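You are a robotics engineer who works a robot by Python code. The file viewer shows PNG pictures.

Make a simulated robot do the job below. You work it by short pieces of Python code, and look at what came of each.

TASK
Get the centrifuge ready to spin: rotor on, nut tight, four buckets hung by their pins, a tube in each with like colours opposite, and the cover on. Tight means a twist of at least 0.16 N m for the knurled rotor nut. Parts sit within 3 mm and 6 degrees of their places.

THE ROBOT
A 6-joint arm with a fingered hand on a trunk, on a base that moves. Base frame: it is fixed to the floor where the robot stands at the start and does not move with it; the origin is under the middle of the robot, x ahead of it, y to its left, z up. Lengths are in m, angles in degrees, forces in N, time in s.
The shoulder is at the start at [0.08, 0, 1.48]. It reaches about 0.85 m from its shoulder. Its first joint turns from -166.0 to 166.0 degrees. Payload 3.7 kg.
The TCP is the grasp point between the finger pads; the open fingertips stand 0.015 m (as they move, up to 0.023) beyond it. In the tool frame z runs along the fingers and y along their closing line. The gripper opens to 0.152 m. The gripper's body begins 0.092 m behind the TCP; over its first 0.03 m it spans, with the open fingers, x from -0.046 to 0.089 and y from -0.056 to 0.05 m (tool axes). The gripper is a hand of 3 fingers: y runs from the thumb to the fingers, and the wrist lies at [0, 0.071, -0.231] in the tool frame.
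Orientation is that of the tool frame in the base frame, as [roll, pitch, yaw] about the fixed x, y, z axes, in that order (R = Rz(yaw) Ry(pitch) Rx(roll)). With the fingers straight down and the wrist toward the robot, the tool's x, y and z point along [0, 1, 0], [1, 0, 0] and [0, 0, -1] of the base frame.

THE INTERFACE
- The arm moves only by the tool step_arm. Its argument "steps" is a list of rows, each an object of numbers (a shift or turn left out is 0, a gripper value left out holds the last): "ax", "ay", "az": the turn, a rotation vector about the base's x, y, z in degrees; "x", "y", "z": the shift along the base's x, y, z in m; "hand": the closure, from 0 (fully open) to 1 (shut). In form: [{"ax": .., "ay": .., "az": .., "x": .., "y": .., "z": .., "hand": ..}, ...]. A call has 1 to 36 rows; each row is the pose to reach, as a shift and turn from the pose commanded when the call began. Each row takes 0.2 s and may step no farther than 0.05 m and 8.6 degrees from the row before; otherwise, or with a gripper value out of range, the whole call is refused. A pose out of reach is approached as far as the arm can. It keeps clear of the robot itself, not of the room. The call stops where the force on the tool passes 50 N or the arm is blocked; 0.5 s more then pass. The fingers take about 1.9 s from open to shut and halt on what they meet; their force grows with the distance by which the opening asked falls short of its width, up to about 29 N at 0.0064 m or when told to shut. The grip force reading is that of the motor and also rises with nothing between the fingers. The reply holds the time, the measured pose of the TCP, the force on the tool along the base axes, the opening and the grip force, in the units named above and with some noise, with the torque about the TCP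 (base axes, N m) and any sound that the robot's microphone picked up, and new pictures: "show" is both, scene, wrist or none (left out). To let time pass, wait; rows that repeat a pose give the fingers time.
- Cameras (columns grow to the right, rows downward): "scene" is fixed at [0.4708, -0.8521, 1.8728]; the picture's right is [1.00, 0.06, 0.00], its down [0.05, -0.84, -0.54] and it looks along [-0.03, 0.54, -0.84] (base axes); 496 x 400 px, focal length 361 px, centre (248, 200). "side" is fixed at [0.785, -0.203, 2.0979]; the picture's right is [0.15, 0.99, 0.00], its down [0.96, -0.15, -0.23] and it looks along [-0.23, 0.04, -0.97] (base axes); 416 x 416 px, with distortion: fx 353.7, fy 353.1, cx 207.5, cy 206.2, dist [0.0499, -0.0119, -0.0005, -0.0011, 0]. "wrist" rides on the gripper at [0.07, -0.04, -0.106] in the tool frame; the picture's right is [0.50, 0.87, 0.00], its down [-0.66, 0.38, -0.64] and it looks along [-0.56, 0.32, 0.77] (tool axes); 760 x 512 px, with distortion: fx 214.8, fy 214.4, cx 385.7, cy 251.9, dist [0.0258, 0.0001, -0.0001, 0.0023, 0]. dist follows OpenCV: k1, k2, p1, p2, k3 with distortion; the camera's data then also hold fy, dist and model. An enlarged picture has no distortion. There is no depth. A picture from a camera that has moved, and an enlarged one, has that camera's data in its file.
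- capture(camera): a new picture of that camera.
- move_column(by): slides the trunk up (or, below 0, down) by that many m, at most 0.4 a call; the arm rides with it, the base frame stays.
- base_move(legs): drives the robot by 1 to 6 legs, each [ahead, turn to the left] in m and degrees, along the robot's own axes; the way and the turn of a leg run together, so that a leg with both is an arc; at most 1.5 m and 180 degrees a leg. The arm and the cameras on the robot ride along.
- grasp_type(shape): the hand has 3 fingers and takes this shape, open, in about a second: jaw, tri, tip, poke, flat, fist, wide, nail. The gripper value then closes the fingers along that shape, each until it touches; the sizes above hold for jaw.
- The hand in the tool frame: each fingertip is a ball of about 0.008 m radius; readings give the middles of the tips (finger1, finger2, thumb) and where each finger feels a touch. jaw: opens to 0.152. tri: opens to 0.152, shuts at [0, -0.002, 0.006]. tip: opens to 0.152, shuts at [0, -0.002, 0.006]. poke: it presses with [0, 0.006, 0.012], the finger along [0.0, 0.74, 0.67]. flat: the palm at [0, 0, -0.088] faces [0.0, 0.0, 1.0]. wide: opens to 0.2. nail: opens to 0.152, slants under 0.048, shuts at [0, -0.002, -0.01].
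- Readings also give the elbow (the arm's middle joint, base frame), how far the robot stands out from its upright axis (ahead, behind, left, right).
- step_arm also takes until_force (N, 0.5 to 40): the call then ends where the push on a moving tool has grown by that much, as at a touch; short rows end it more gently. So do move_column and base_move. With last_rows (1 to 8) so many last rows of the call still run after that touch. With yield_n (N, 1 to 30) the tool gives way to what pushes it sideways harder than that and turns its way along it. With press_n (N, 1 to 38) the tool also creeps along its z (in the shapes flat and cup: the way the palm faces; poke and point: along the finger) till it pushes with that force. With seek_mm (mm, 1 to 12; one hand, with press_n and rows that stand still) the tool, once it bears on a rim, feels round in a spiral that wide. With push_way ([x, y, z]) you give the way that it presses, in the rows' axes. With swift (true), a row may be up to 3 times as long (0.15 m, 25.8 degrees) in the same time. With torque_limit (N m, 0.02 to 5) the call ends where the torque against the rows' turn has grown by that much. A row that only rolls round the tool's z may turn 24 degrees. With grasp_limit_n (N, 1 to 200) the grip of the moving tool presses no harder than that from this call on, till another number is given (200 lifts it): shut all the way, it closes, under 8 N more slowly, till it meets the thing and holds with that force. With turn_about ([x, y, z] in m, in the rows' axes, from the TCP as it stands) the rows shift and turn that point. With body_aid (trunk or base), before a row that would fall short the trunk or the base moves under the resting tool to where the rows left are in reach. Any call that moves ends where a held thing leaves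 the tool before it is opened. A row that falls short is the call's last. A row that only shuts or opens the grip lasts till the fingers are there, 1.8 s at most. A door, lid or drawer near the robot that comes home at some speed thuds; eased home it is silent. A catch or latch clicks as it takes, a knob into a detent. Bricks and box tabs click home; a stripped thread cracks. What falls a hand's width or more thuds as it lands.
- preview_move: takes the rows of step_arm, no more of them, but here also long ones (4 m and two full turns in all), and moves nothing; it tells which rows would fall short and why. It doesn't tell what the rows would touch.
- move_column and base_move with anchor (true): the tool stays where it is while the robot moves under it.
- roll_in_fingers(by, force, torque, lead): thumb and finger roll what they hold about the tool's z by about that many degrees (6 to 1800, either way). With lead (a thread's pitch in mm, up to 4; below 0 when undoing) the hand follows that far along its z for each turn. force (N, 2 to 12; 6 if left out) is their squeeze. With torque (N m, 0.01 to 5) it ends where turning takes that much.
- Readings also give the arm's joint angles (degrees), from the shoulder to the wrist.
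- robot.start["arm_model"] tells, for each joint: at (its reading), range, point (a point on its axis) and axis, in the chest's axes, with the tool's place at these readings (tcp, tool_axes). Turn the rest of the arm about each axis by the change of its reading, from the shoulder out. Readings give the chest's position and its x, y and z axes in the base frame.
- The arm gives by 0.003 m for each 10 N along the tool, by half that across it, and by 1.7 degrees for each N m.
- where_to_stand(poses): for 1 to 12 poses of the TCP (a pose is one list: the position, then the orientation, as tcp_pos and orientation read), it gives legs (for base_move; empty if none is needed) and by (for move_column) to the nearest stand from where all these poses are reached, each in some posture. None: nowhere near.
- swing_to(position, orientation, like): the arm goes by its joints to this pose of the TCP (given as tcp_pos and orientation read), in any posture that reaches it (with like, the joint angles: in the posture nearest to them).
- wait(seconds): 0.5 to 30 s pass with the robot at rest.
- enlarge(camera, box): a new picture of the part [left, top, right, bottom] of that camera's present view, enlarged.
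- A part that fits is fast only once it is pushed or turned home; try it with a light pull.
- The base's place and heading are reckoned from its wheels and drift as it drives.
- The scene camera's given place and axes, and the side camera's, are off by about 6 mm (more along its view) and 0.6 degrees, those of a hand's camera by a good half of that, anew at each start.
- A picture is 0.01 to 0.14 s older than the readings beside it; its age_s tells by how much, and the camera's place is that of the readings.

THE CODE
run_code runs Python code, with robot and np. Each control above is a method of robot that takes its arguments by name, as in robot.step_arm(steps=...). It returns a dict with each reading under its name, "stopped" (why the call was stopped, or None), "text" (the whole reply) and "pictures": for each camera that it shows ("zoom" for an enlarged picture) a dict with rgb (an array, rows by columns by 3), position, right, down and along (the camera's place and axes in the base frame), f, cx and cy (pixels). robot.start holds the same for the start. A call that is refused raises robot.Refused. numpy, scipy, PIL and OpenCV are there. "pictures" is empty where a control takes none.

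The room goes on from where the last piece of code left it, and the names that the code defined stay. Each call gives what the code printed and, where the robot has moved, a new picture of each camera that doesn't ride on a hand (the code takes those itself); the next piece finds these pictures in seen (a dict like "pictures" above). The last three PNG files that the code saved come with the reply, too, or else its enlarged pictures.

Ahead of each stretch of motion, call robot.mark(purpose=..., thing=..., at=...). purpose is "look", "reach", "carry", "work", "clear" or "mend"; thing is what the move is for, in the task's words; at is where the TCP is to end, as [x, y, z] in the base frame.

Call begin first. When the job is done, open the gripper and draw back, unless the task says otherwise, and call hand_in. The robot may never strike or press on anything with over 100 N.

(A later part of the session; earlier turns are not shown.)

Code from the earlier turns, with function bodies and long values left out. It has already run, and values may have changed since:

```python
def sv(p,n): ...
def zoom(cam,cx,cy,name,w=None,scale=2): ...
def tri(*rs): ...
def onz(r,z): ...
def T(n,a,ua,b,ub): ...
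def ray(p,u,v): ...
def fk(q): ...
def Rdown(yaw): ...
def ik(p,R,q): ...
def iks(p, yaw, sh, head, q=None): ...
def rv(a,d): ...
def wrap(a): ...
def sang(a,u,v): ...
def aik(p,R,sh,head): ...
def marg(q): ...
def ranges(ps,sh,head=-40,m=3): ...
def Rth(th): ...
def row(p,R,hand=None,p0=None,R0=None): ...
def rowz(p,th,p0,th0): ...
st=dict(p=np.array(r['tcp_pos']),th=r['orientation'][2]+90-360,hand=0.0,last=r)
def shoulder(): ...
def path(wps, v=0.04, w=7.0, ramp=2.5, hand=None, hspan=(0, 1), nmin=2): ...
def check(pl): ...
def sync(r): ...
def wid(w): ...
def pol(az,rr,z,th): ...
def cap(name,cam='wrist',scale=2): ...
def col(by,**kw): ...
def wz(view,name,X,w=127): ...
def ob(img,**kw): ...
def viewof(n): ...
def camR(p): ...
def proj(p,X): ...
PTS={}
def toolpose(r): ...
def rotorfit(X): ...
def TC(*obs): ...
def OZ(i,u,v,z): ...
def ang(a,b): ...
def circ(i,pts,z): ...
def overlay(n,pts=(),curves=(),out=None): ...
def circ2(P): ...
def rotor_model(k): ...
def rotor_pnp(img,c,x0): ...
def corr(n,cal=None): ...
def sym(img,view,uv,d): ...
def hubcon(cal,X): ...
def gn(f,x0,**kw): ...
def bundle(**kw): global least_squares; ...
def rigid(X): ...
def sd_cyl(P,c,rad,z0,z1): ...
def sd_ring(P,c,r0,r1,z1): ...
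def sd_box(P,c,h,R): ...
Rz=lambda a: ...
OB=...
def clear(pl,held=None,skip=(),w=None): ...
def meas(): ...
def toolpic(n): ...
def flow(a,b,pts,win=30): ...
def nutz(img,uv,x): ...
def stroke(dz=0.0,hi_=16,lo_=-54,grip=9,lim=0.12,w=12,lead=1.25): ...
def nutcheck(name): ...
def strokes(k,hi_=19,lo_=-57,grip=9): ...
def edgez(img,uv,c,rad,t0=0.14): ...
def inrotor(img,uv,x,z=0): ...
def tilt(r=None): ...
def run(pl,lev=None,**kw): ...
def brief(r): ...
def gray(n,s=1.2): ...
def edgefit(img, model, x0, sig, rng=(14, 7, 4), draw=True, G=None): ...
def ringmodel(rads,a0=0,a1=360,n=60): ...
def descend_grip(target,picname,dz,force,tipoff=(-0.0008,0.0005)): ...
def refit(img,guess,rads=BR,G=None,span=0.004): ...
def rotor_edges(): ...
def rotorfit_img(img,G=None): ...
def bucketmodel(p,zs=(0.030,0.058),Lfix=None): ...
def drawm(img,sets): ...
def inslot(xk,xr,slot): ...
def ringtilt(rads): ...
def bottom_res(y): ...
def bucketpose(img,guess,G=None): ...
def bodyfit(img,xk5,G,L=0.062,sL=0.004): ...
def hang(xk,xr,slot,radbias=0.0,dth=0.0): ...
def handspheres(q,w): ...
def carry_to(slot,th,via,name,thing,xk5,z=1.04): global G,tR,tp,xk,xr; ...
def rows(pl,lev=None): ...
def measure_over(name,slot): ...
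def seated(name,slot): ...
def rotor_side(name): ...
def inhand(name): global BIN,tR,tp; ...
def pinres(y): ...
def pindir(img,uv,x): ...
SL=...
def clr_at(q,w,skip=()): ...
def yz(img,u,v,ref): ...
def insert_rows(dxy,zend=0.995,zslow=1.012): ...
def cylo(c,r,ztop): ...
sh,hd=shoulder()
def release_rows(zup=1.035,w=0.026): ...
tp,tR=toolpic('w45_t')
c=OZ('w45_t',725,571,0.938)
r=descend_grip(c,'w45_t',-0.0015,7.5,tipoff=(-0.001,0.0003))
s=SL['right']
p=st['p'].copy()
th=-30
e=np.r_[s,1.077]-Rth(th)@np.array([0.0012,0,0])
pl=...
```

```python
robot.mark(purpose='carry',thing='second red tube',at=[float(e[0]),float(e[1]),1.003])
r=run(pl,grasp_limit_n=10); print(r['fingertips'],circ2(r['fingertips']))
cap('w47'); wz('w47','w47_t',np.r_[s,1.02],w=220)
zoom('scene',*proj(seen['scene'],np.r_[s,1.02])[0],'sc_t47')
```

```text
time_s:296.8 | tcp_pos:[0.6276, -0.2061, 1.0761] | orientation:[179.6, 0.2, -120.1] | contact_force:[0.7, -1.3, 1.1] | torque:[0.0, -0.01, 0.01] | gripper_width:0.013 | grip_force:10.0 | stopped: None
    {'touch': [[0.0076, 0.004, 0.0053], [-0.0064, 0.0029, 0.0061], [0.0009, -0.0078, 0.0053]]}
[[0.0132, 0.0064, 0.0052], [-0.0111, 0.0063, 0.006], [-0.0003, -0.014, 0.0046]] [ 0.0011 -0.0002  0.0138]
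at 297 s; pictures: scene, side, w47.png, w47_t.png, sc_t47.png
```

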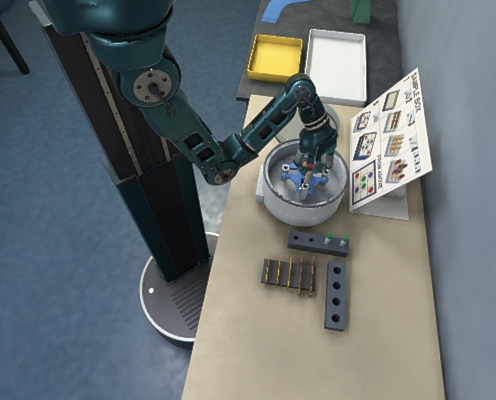

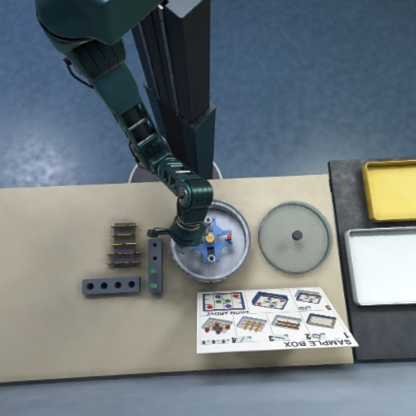

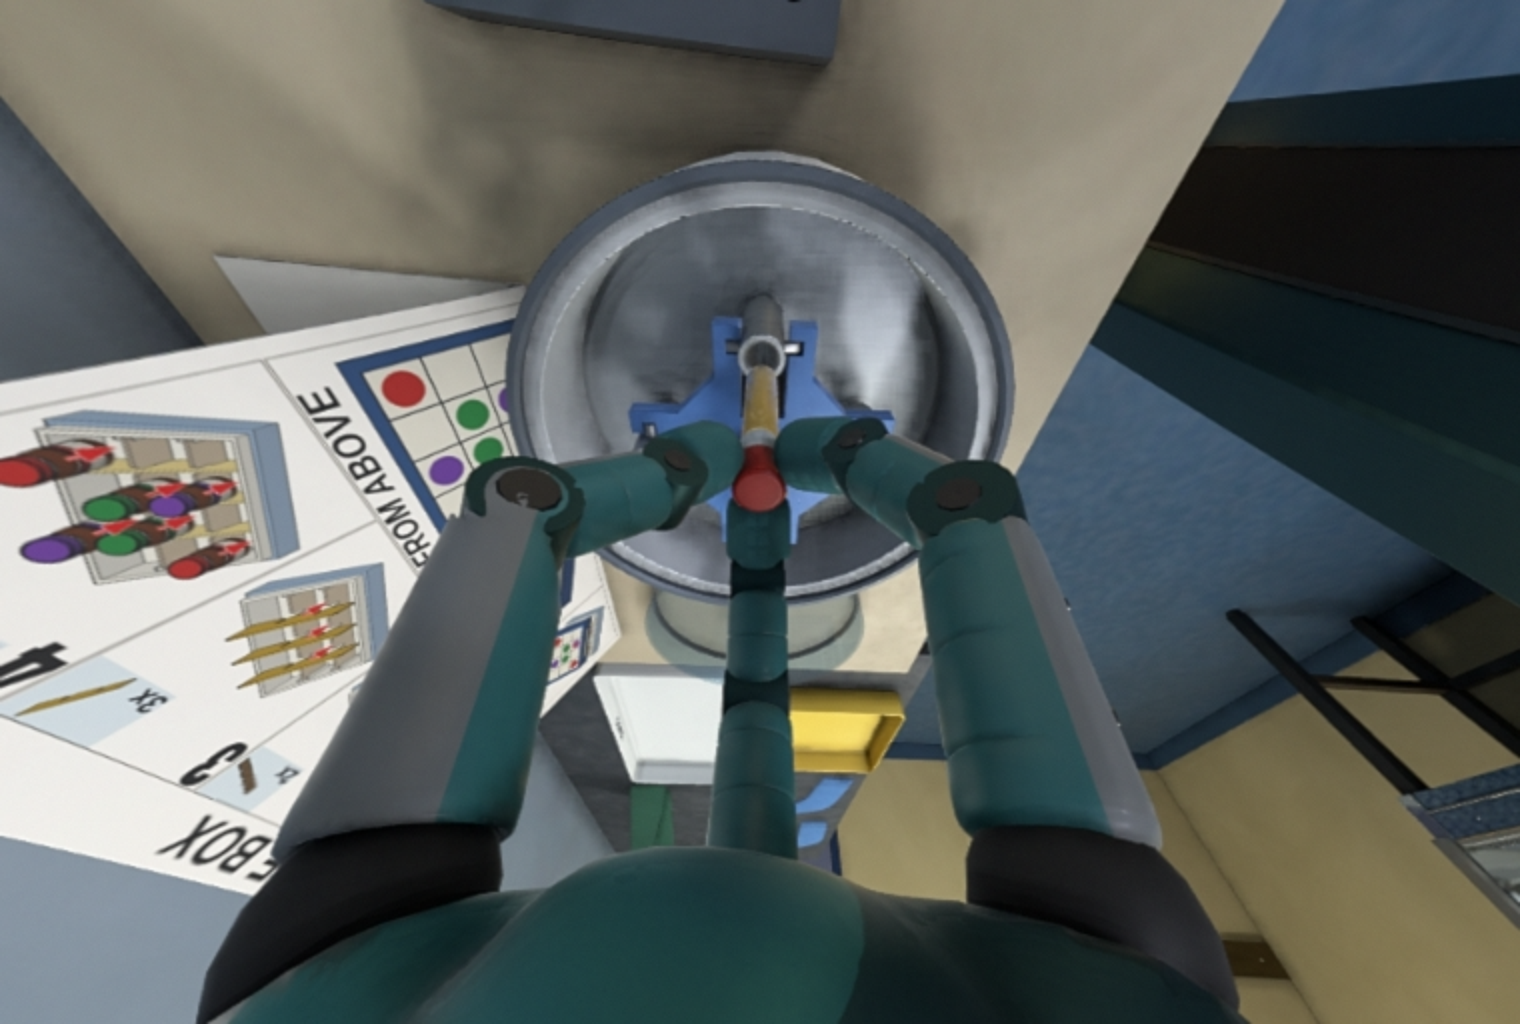

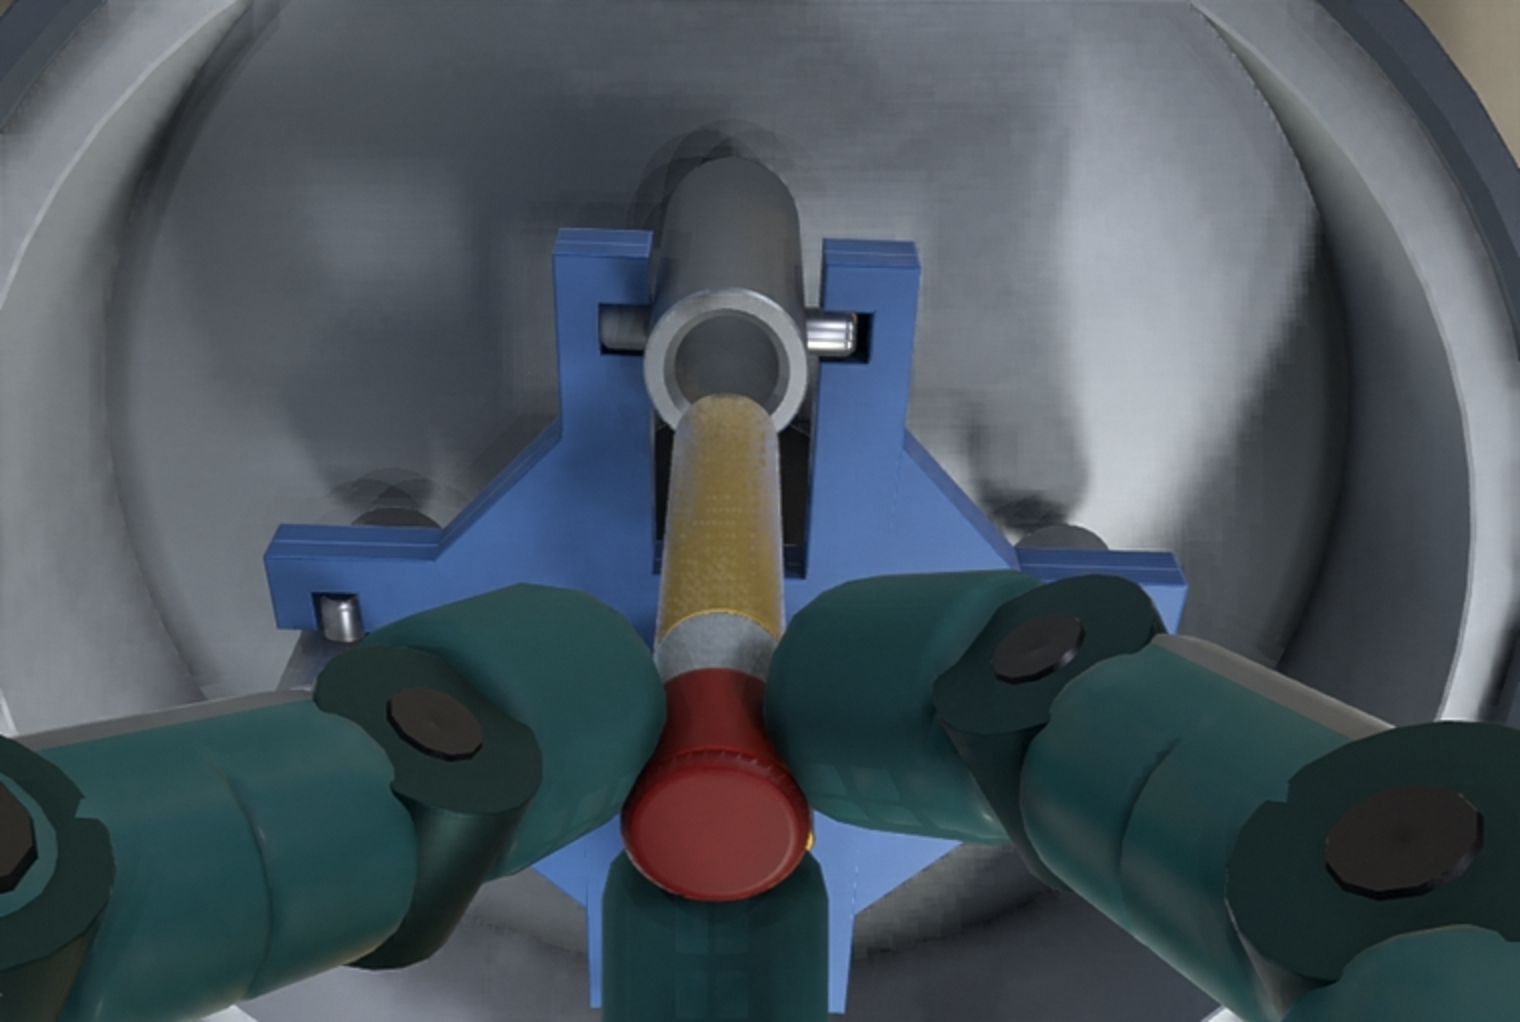

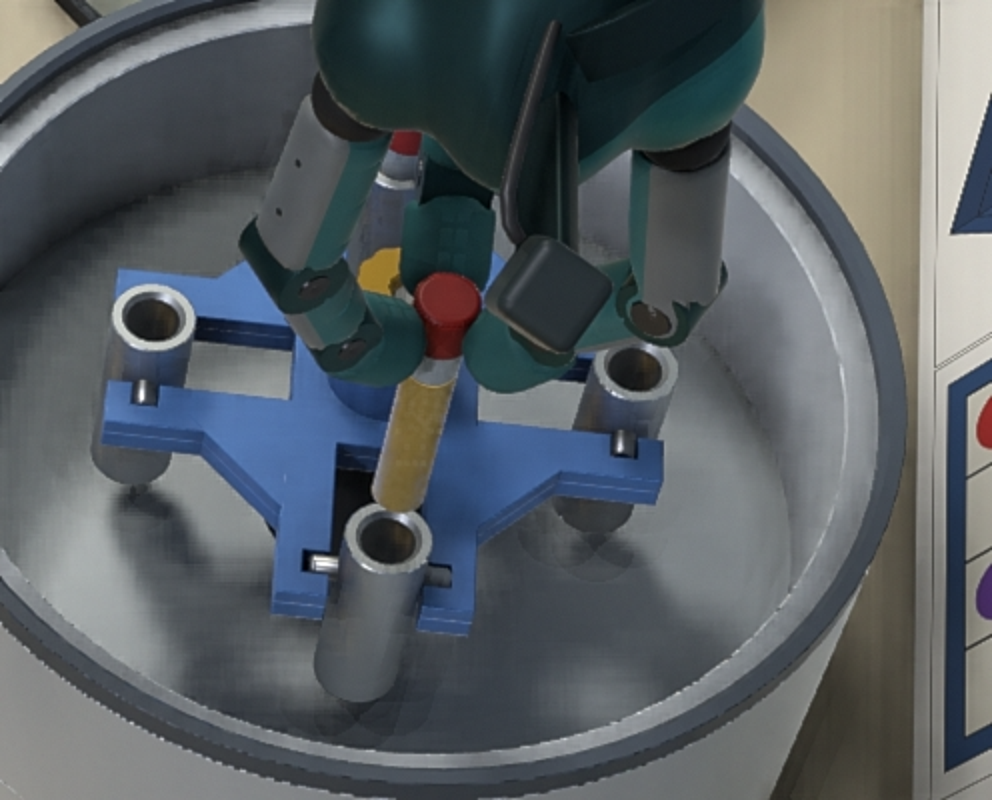

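```python
def tubeoff(img,mouth,apex,capc,dz=0.001,L=0.0803,zm=0.982,near=1):
    p=corr(img); zt=st['last']['tcp_pos'][2]+dz if not img.startswith('w') else toolpic(img)[0][2]+dz
    m=OZ(img,*mouth,zm); c=OZ(img,*capc,zt); a=OZ(img,*apex,zt-L)
    h=a[:2]-p['position'][:2]; h/=np.linalg.norm(h); b=a[:2]+0.0065*h
    return m.round(4),'bottom-mouth',((b-m[:2])*1000).round(1),'cap-mouth',((c[:2]-m[:2])*1000).round(1),'h',round(zt-L-zm,4)
print('t0',tubeoff('w43_t',(750,380),(735,376),(695,828),dz=0.0018))
print(tubeoff('w47_t',(726,368),(727,394),(716,828)))
print(tubeoff('sc_t47',(388,538),(399,512),(447,297)))
print(TC(('w47_t',726,368),('sc_t47',388,538)),TC(('w47_t',716,828),('sc_t47',447,297)),toolpic('w47_t')[0])
for n,(u,v) in (('w43_t',(695,828)),('w47_t',(716,828))):
    tp,tR=toolpic(n); o,d=ray(corr(n),u,v); o=tR.T@(o-tp); d=tR.T@d
    print(n,[(o+d*(z-o[2])/d[2]).round(4) for z in (-0.002,-0.001,0)])
```

```text
t0 (array([ 0.6321, -0.0852,  0.982 ]), 'bottom-mouth', array([2. , 0.2]), 'cap-mouth', array([ 1.3, -0.8]), 'h', np.float64(0.0142))
(array([ 0.629 , -0.2112,  0.982 ]), 'bottom-mouth', array([-0.1,  3.9]), 'cap-mouth', array([-0.5,  2.3]), 'h', np.float64(0.015))
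(array([ 0.6287, -0.2092,  0.982 ]), 'bottom-mouth', array([1.9, 4.1]), 'cap-mouth', array([-0.2,  2.9]), 'h', 0.0148)
(array([ 0.6284, -0.2131,  0.9873]), [np.float64(0.5), np.float64(0.5)]) (array([ 0.6287, -0.2059,  1.0751]), [np.float64(1.0), np.float64(1.0)]) [ 0.6289 -0.2089  1.0763]
w43_t [array([-0.0017, -0.0001, -0.002 ]), array([-0.0024,  0.0003, -0.001 ]), array([-0.0031,  0.0007,  0.    ])]
w47_t [array([ 0.0009, -0.0001, -0.002 ]), array([ 0.0002,  0.0003, -0.001 ]), array([-0.0005,  0.0006,  0.    ])]
at 297 s; pictures: none, as the robot has not moved
```

```python
def insert_rows2(db,dc,zend=0.995,zslow=1.012,h=0.015):
    p=st['p']; zs=[]; z=p[2]; k=0
    while z>zend+1e-6:
        k+=1
        dz=0.002 if k==1 else (0.003 if z>p[2]-h-0.005 else (0.005 if z>zslow+0.002 else 0.002))
        z=max(z-dz,zend); zs.append(z)
    db=np.array(db);dc=np.array(dc); out=[]
    for z in zs:
        d=p[2]-z; a=np.clip(d/0.008,0,1); a=a*a*(3-2*a); b=np.clip((d-h)/0.08,0,1)
        out.append((np.r_[p[:2]-a*(db+(dc-db)*b),z,st['th']],None))
    return out
pl=insert_rows2((0.0001,0.0039),(-0.0004,0.0025)); print(len(pl),check(pl),clear(pl,w=0.015))
r=run(pl,until_force=3); print(r['fingertips'])
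cap('w48'); wz('w48','w48_t',np.r_[s,0.99],w=220)
zoom('scene',*proj(seen['scene'],np.r_[s,0.99])[0],'sc_t48')
```

```text
24 (24, np.float64(8.0), 0, array([ -81.,   13.,  119.,  -36., -107., -138.])) {'bowl': (30, 23), 'stud': (17, 23), 'hub': (15, 23), 'rotor': (13, 23), 'nut': (7, 23), 'bR': (-2, 23)}
time_s:301.7 | tcp_pos:[0.628, -0.2111, 1.0028] | orientation:[179.6, 0.2, -120.1] | contact_force:[0.4, 0.0, 0.9] | torque:[0.01, 0.01, -0.01] | gripper_width:0.0134 | grip_force:10.4 | stopped: stopped in row 22: the force on the tool changed by as much as was asked; the commanded pose now lies on the row's line, as far along as the tool got
    {'touch': [[0.0079, 0.0043, 0.0049], [-0.0065, 0.0029, 0.0058], [0.0011, -0.0074, 0.0039]]}
[[0.0128, 0.0073, 0.0052], [-0.0111, 0.0063, 0.006], [-0.0003, -0.014, 0.0046]]
at 302 s; pictures: scene, side, w48.png, w48_t.png, sc_t48.png
```

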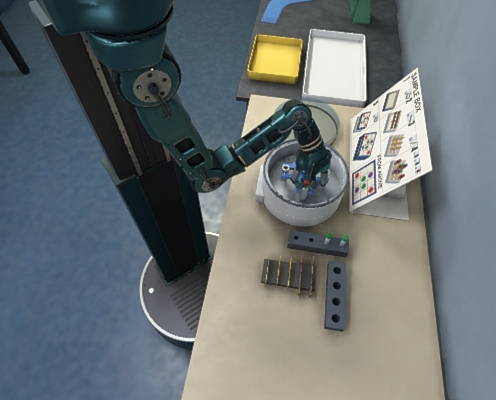

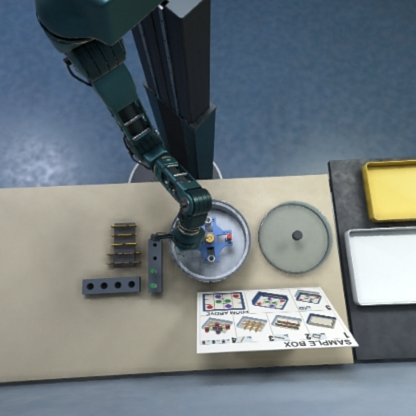

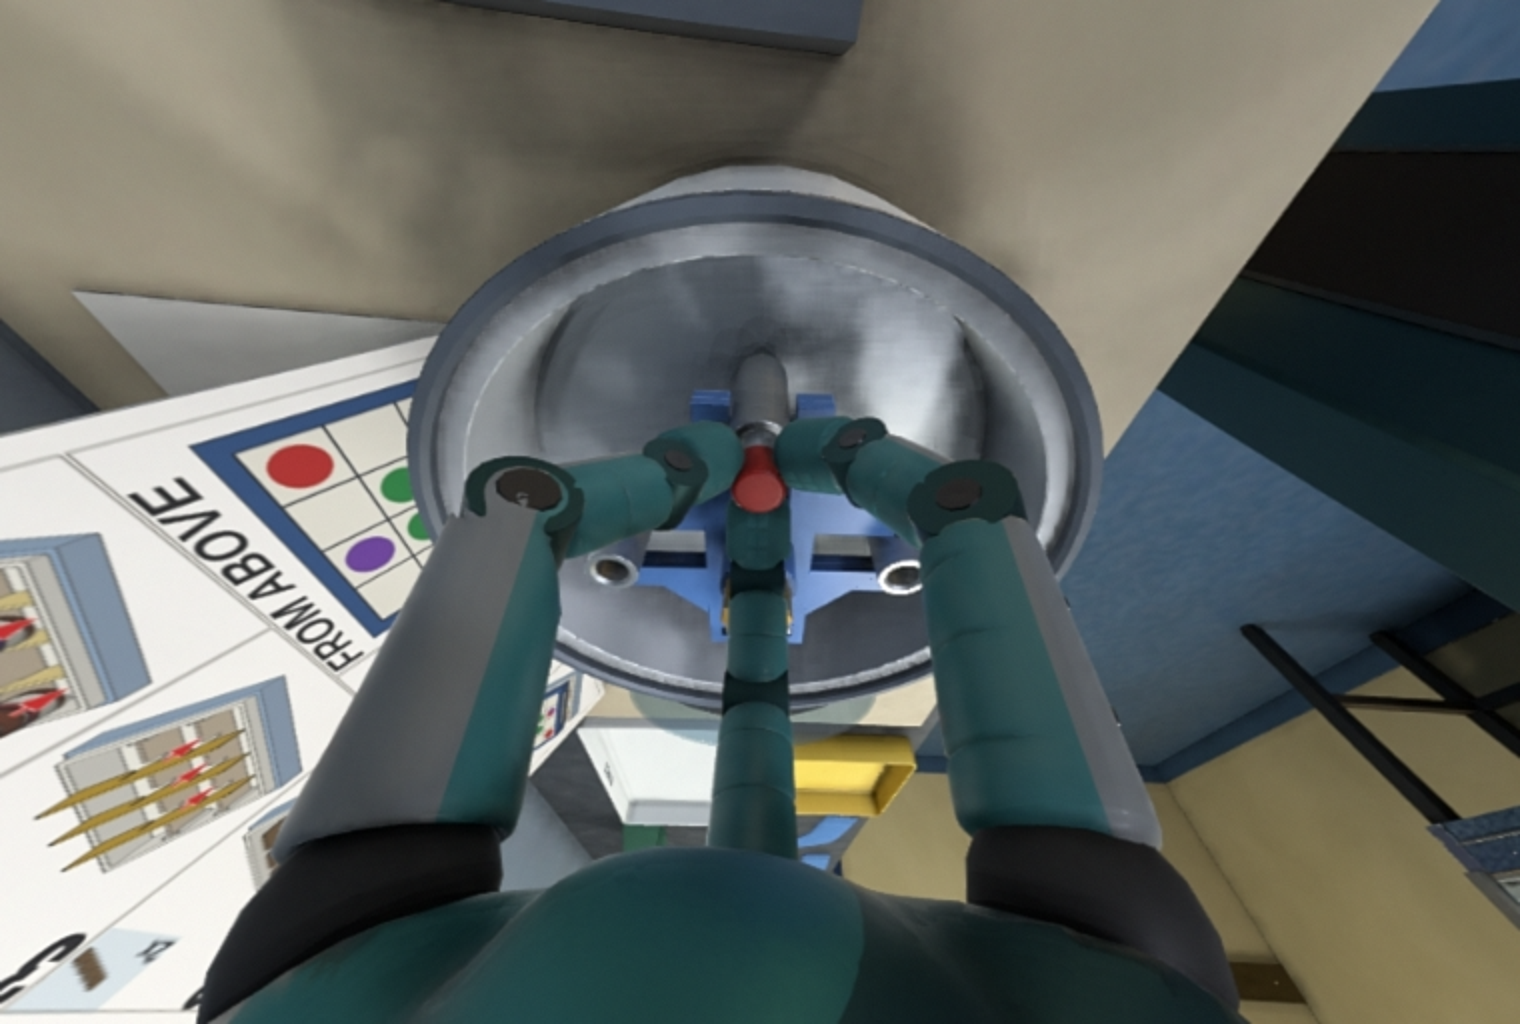

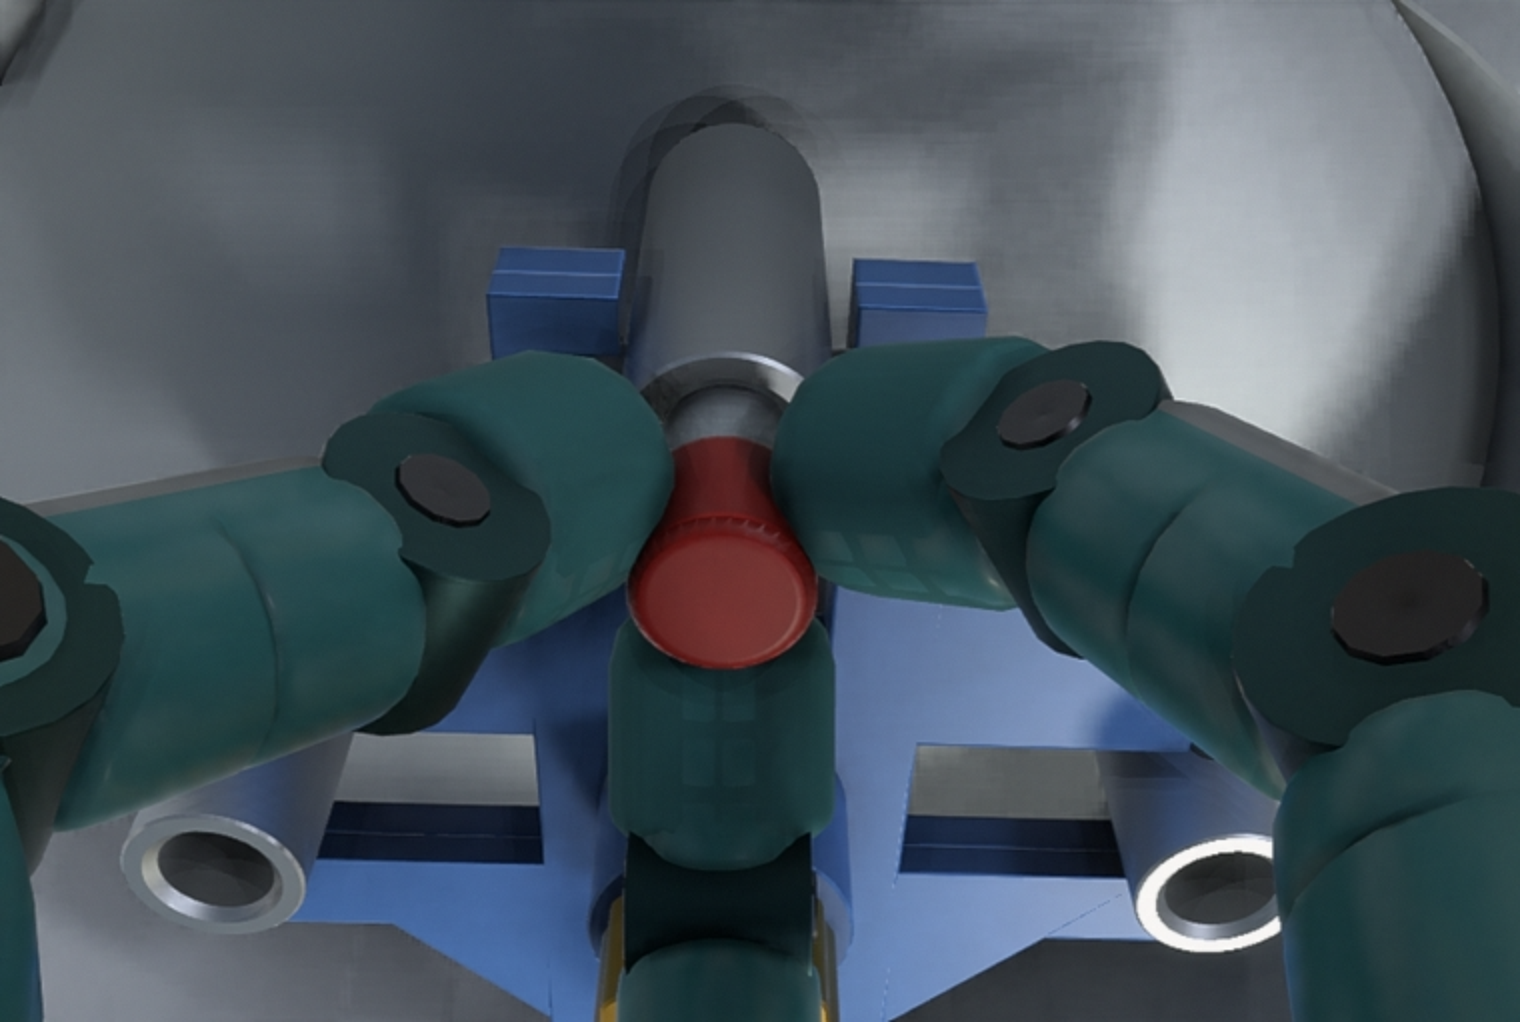

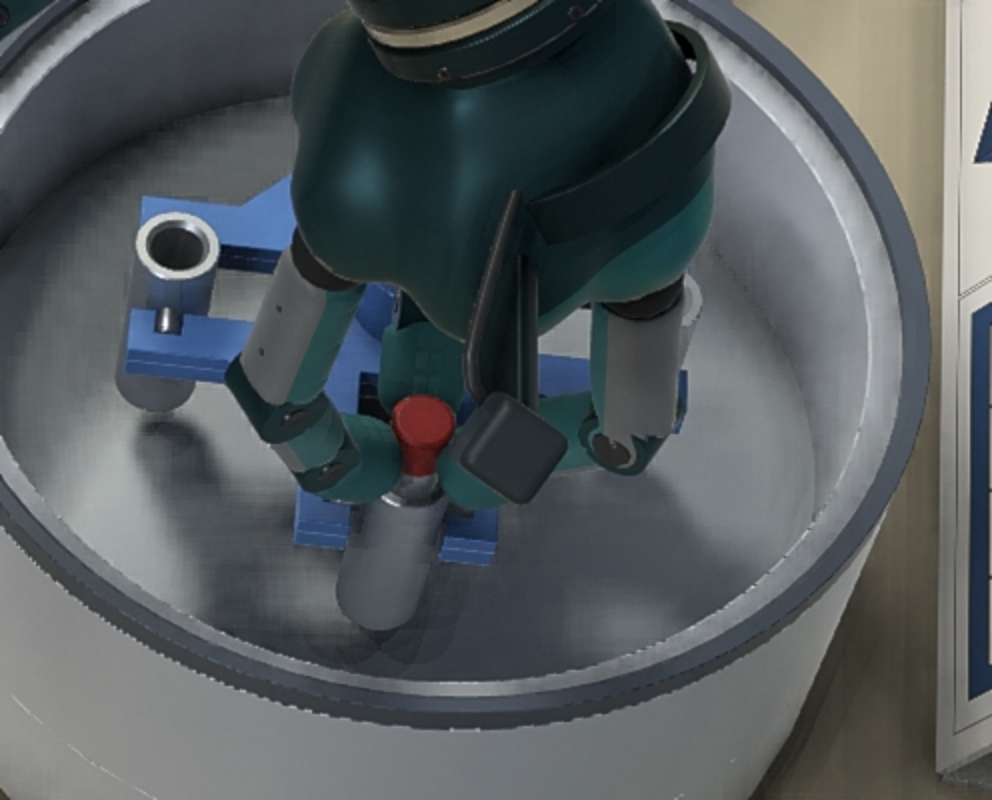

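```python
OB['tR']=cylo((0.6285,-0.2105),0.008,1.005)
t=PTS['t2']
for th in range(-90,-30,5):
    print(th,clr_at([t[0],t[1],t[2]-0.0015,th],0.028,skip=('t2',)),round(marg(aik(t,Rth(th),sh,hd)),1),round(marg(aik(t+[0,0,0.12],Rth(th),sh,hd)),1))
```

```text
-90 {'t3': 9} 14.1 -3.6
-85 {'t3': 12} 16.7 -1.0
-80 {'t3': 14} 19.4 1.5
-75 {} 22.1 4.0
-70 {} 24.9 6.4
-65 {} 27.7 8.8
-60 {} 30.5 11.1
-55 {} 33.2 13.4
-50 {'t3': 15} 35.9 15.5
-45 {'t3': 12} 38.6 17.6
-40 {'t3': 10} 40.5 19.5
-35 {'t3': 7} 35.2 21.2
at 302 s; pictures: none, as the robot has not moved
```

```python
p=st['p'].copy(); th=-55; th0=st['th']
TIPT=np.array([-0.0002,0.0002])
pre=t+[0,0,0.024]-Rth(th)@np.r_[TIPT,0]
pl0=[(np.r_[p,th0],wid(0.026))]
pl1=path([[p[0],p[1],1.034,th0],[p[0]+0.02,p[1]-0.035,1.046,th0-7],[pre[0]-0.012,pre[1]+0.022,1.025,-51],[pre[0],pre[1],0.99,th],[pre[0],pre[1],pre[2],th]],v=0.028,ramp=3)
pl1=[(q,wid(0.028) if i>4 else None) for i,(q,h) in enumerate(pl1)]
print(check(pl1),clear(pl1,w=0.028))
for q,h in pl1: print(q.round(4))
c_=clear(pl1,w=0.028)
assert all(v[0]>=5 for k,v in c_.items() if k!='tR')
robot.mark(purpose='clear',thing='second red tube',at=[float(p[0]),float(p[1]),1.034])
r=run(pl0)
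robot.mark(purpose='reach',thing='first green tube',at=[float(x) for x in t])
r=run(pl1,lev=(tilt(),3,9)); print(r['orientation'])
cap('w49'); wz('w49','w49_t',t+[0,0,-0.01],w=200)
zoom('side',*proj(seen['side'],[0.63,-0.147,0.99])[0],'si_t49',w=80)
```

```text
(12, np.float64(13.2), 3, array([ -76.,   11.,  115.,  -35., -102., -133.])) {'stud': (21, 0), 'hub': (18, 0), 'rotor': (23, 0), 't2': (14, 11), 't3': (25, 11), 'nut': (10, 0), 'bR': (9, 0), 'tR': (5, 0)}
[  0.628   -0.2111   1.0072 -30.1   ]
[  0.628   -0.2111   1.0205 -30.1   ]
[  0.631   -0.2165   1.0394 -31.1912]
[  0.6438  -0.2389   1.0455 -35.679 ]
[  0.6574  -0.2615   1.045  -40.0391]
[  0.6714  -0.2836   1.0406 -44.1446]
[  0.685   -0.3052   1.0332 -48.0804]
[  0.6971  -0.3256   1.0216 -51.8077]
[  0.7052  -0.3405   1.0014 -54.5055]
[  0.7066  -0.3432   0.9798 -55.    ]
[  0.7066  -0.3432   0.9666 -55.    ]
[  0.7066  -0.3432   0.9622 -55.    ]
time_s:302.9 | tcp_pos:[0.6277, -0.2112, 1.0023] | orientation:[179.6, 0.2, -120.1] | contact_force:[-0.4, 0.8, -0.6] | torque:[0.01, 0.0, -0.01] | gripper_width:0.0254 | grip_force:0.1 | stopped: None
    {'mean force': [0.19, 0.09, 0.88]}
time_s:305.6 | tcp_pos:[0.7086, -0.3414, 0.9606] | orientation:[179.9, -0.2, -144.8] | contact_force:[-0.1, -0.1, 0.7] | torque:[0.01, 0.02, 0.0] | gripper_width:0.0268 | grip_force:0.1 | stopped: None
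[179.9, -0.2, -144.8]
at 306 s; pictures: scene, side, w49.png, w49_t.png, si_t49.png
```

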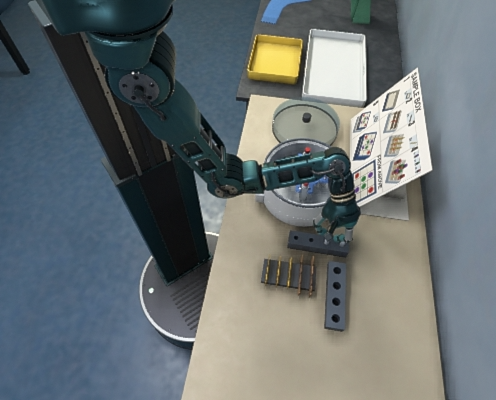

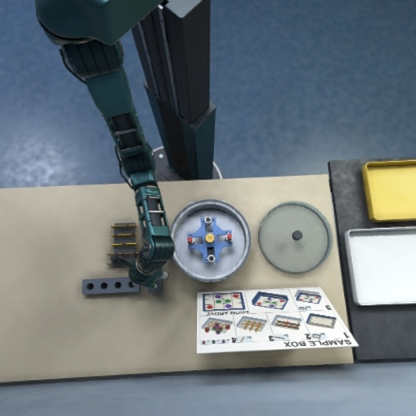

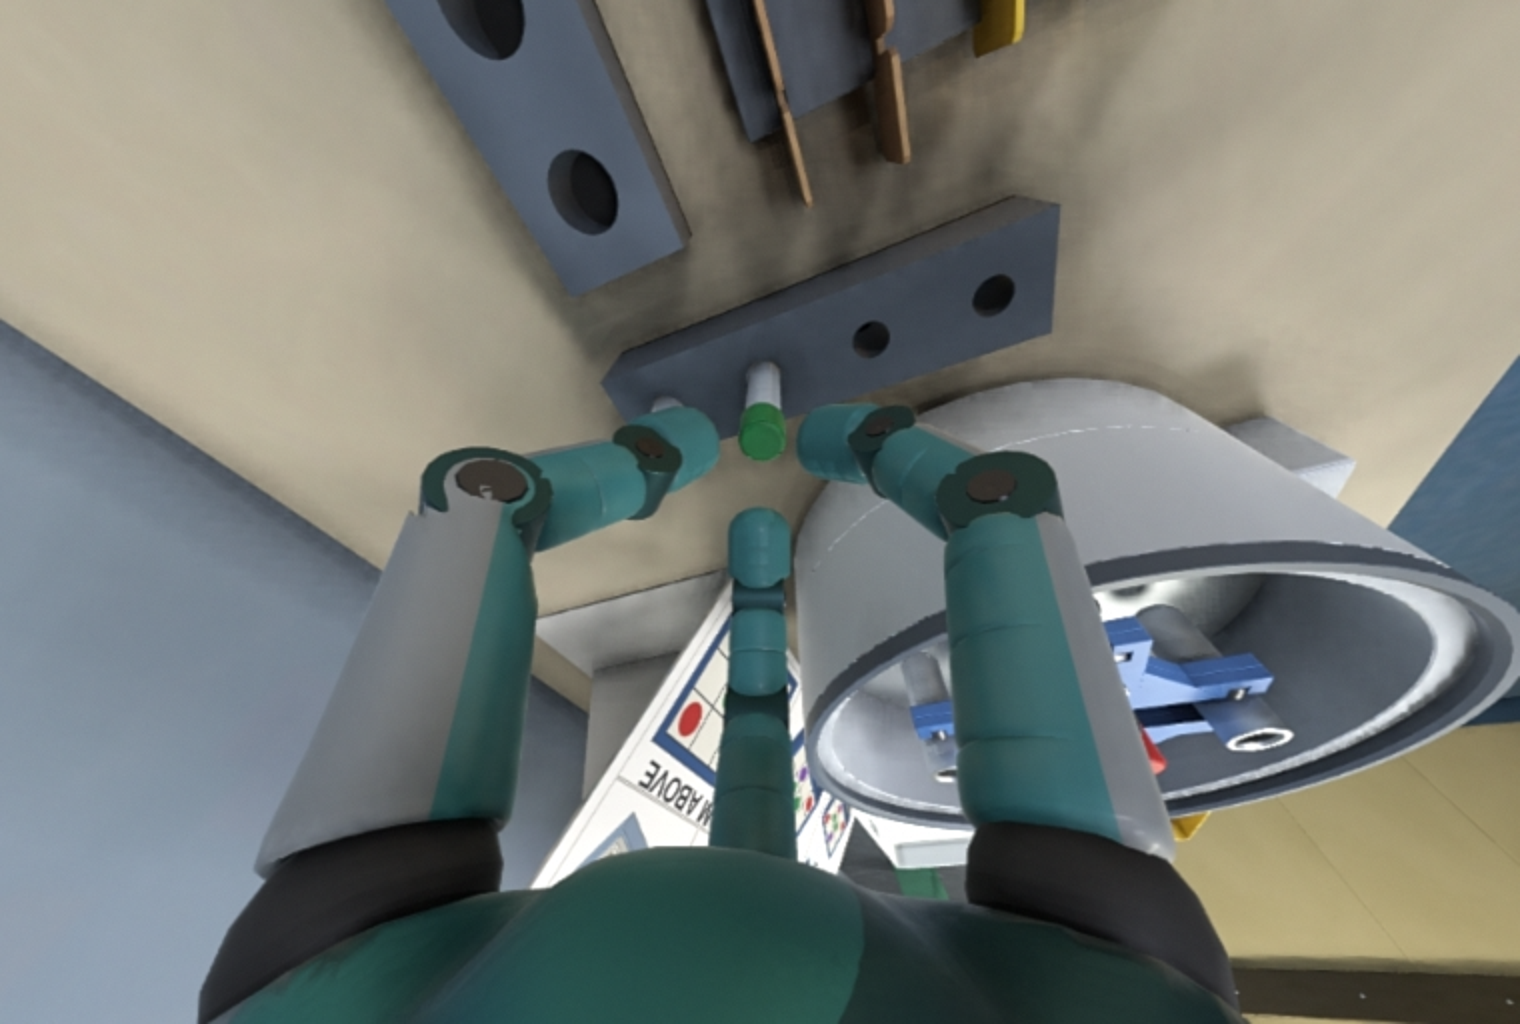

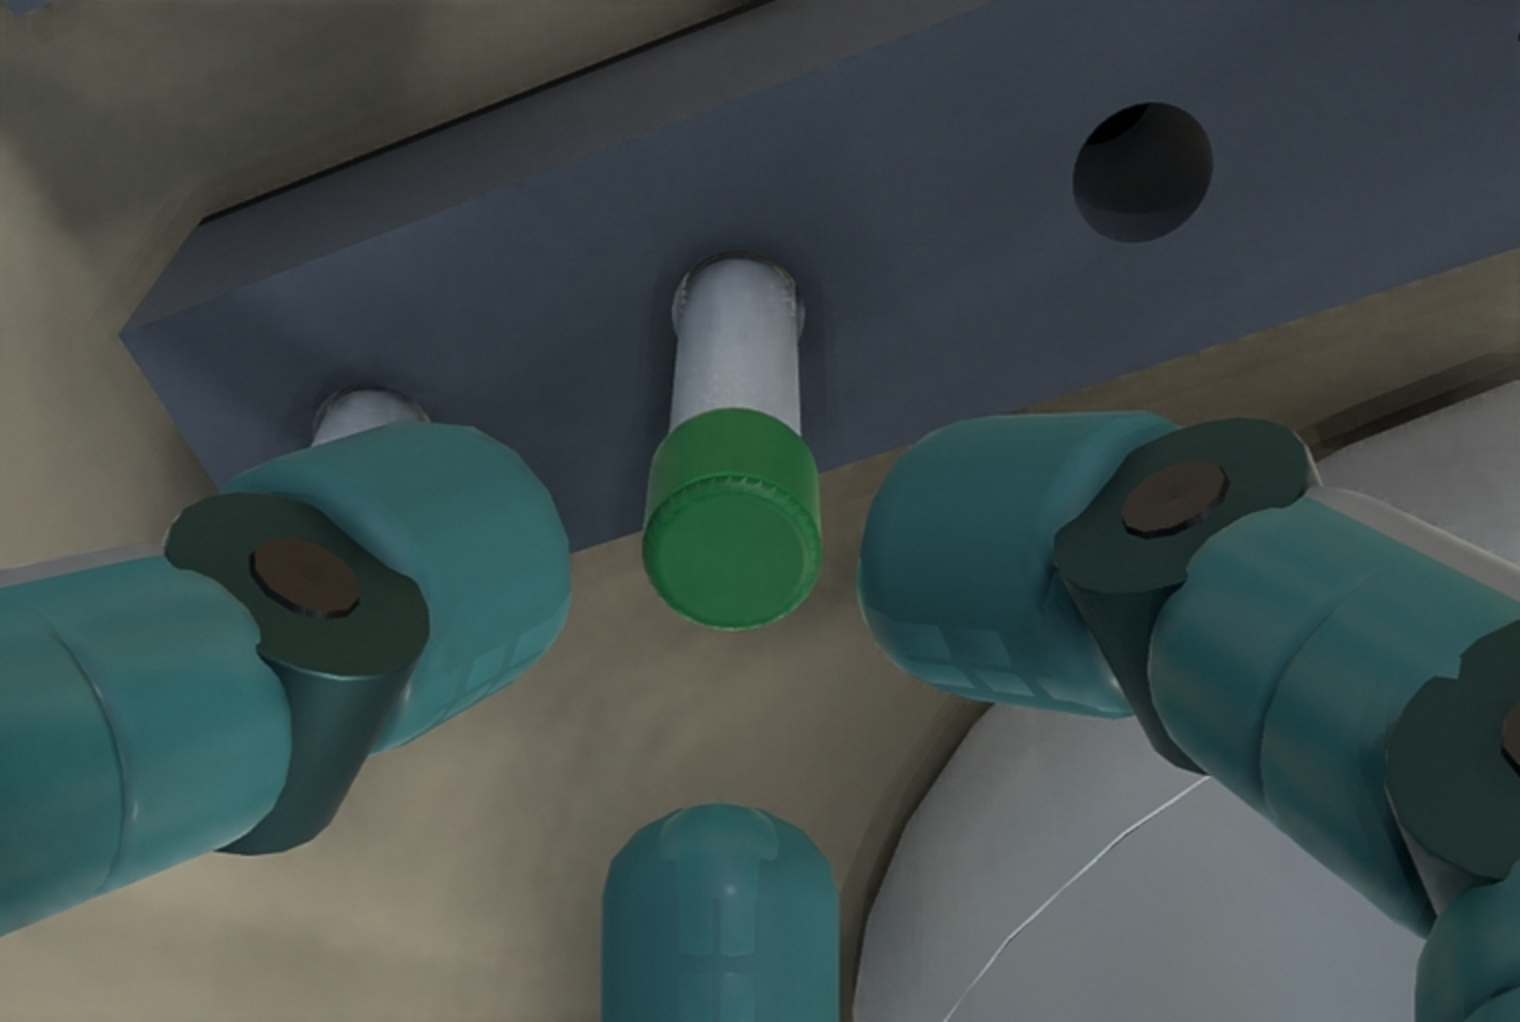

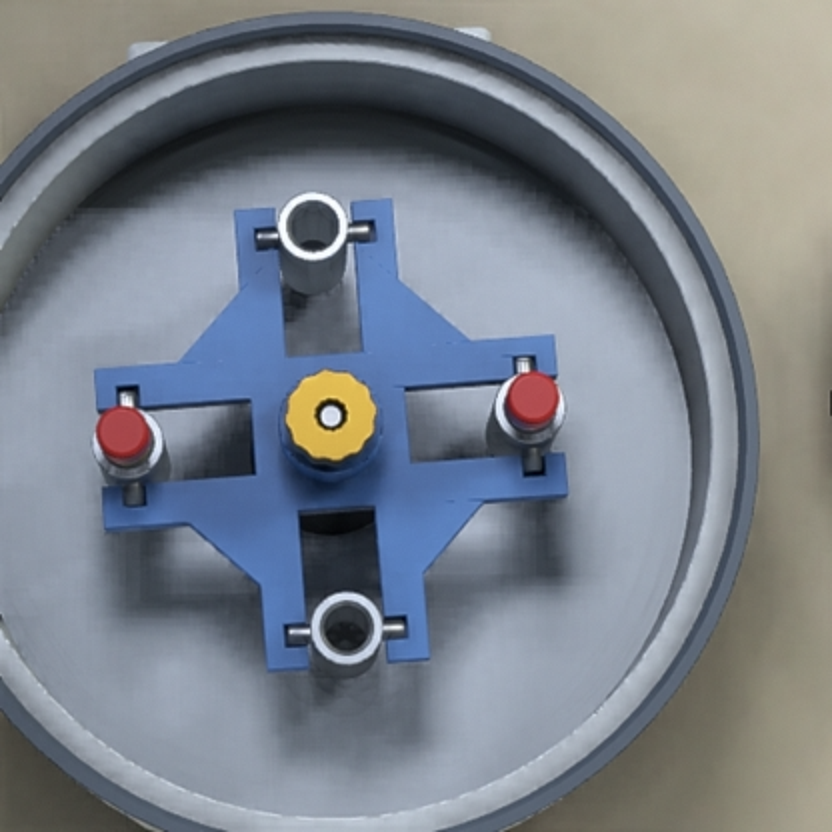

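```python
tp,tR=toolpic('w49_t'); print(tp,st['p'],meas())
for z in (0.937,0.938,0.939):
    c=OZ('w49_t',733,553,z); print(c, tR.T@(c-tp), np.linalg.norm(OZ('w49_t',643,550,z)-OZ('w49_t',822,556,z)))
print(OZ('w49_t',1143,172,0.8866),OZ('w49_t',738,313,0.8866),PTS['t1'],PTS['t2'])
print(OZ('si_t49',313,226,0.982),OZ('si_t49',346,628,0.982),OZ('si_t49',331,414,1.004),OZ('si_t49',532,397,1.005),OZ('si_t49',123,432,1.005))
```

```text
[ 0.7073 -0.3435  0.9607] [ 0.7066 -0.3432  0.9622] [ 0.7086 -0.3414  0.9606]
[ 0.7055 -0.3447  0.937 ] [ 0.0021 -0.      0.0237] 0.015856527827985002
[ 0.7052 -0.3453  0.938 ] [ 0.0026 -0.0003  0.0227] 0.015729330521644273
[ 0.705  -0.3458  0.939 ] [ 0.0031 -0.0006  0.0217] 0.015602133215303474
[ 0.6596 -0.3411  0.8866] [ 0.7053 -0.3452  0.8866] [ 0.6607 -0.3391  0.9379] [ 0.7067 -0.3429  0.9382]
[ 0.5677 -0.1446  0.982 ] [ 0.6924 -0.1495  0.982 ] [ 0.63   -0.1467  1.004 ] [ 0.6322 -0.0858  1.005 ] [ 0.6282 -0.2096  1.005 ]
at 306 s; pictures: none, as the robot has not moved
```

```python
c=OZ('w49_t',733,553,0.938)
r=descend_grip(c,'w49_t',-0.0015,7.5,tipoff=(-0.0002,0.0002))
cap('w50'); wz('w50','w50_t',c+[0,0,-0.01],w=200)
OB.pop('t2',None)
s=SL['near']
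for th in range(-30,26,5): print(th,clr_at([s[0],s[1],1.003,th],0.026,skip=('bN',)),round(marg(aik(np.r_[s,1.078],Rth(th),sh,hd)),1),round(marg(aik(np.r_[s,1.0],Rth(th),sh,hd)),1))
```

```text
shift [-0.0021 -0.0021 -0.0242]
{'t2': (2, 3), 't3': (20, 4)}
time_s:308.0 | tcp_pos:[0.7049, -0.3425, 0.9373] | orientation:[-180.0, -0.1, -144.8] | contact_force:[-0.2, 1.6, -0.6] | torque:[-0.01, 0.02, 0.02] | gripper_width:0.0125 | grip_force:7.8 | stopped: None
    {'mean force': [0.12, 0.05, 0.22], 'touch': [[0.0068, 0.005, 0.0055], [-0.006, 0.0039, 0.0059], [-0.0003, -0.008, 0.0059]]}
[[0.013, 0.0071, 0.0062], [-0.0125, 0.0071, 0.0063], [-0.0001, -0.0131, 0.0058]] [0.0002 0.001  0.0141]
-30 {'nut': 13} -0.1 12.5
-25 {'nut': 11} 2.2 15.2
-20 {'nut': 10} 4.4 18.0
-15 {'nut': 9} 6.5 20.6
-10 {'nut': 8} 8.5 23.1
-5 {'nut': 7} 10.3 25.6
0 {'nut': 7} 12.0 27.8
5 {'nut': 8} 13.6 24.4
10 {'nut': 8} 13.4 19.4
15 {'nut': 10} 9.3 14.2
20 {'nut': 11} 5.1 8.9
25 {'nut': 13} 0.8 3.4
at 308 s; pictures: scene, side, w50.png, w50_t.png
```

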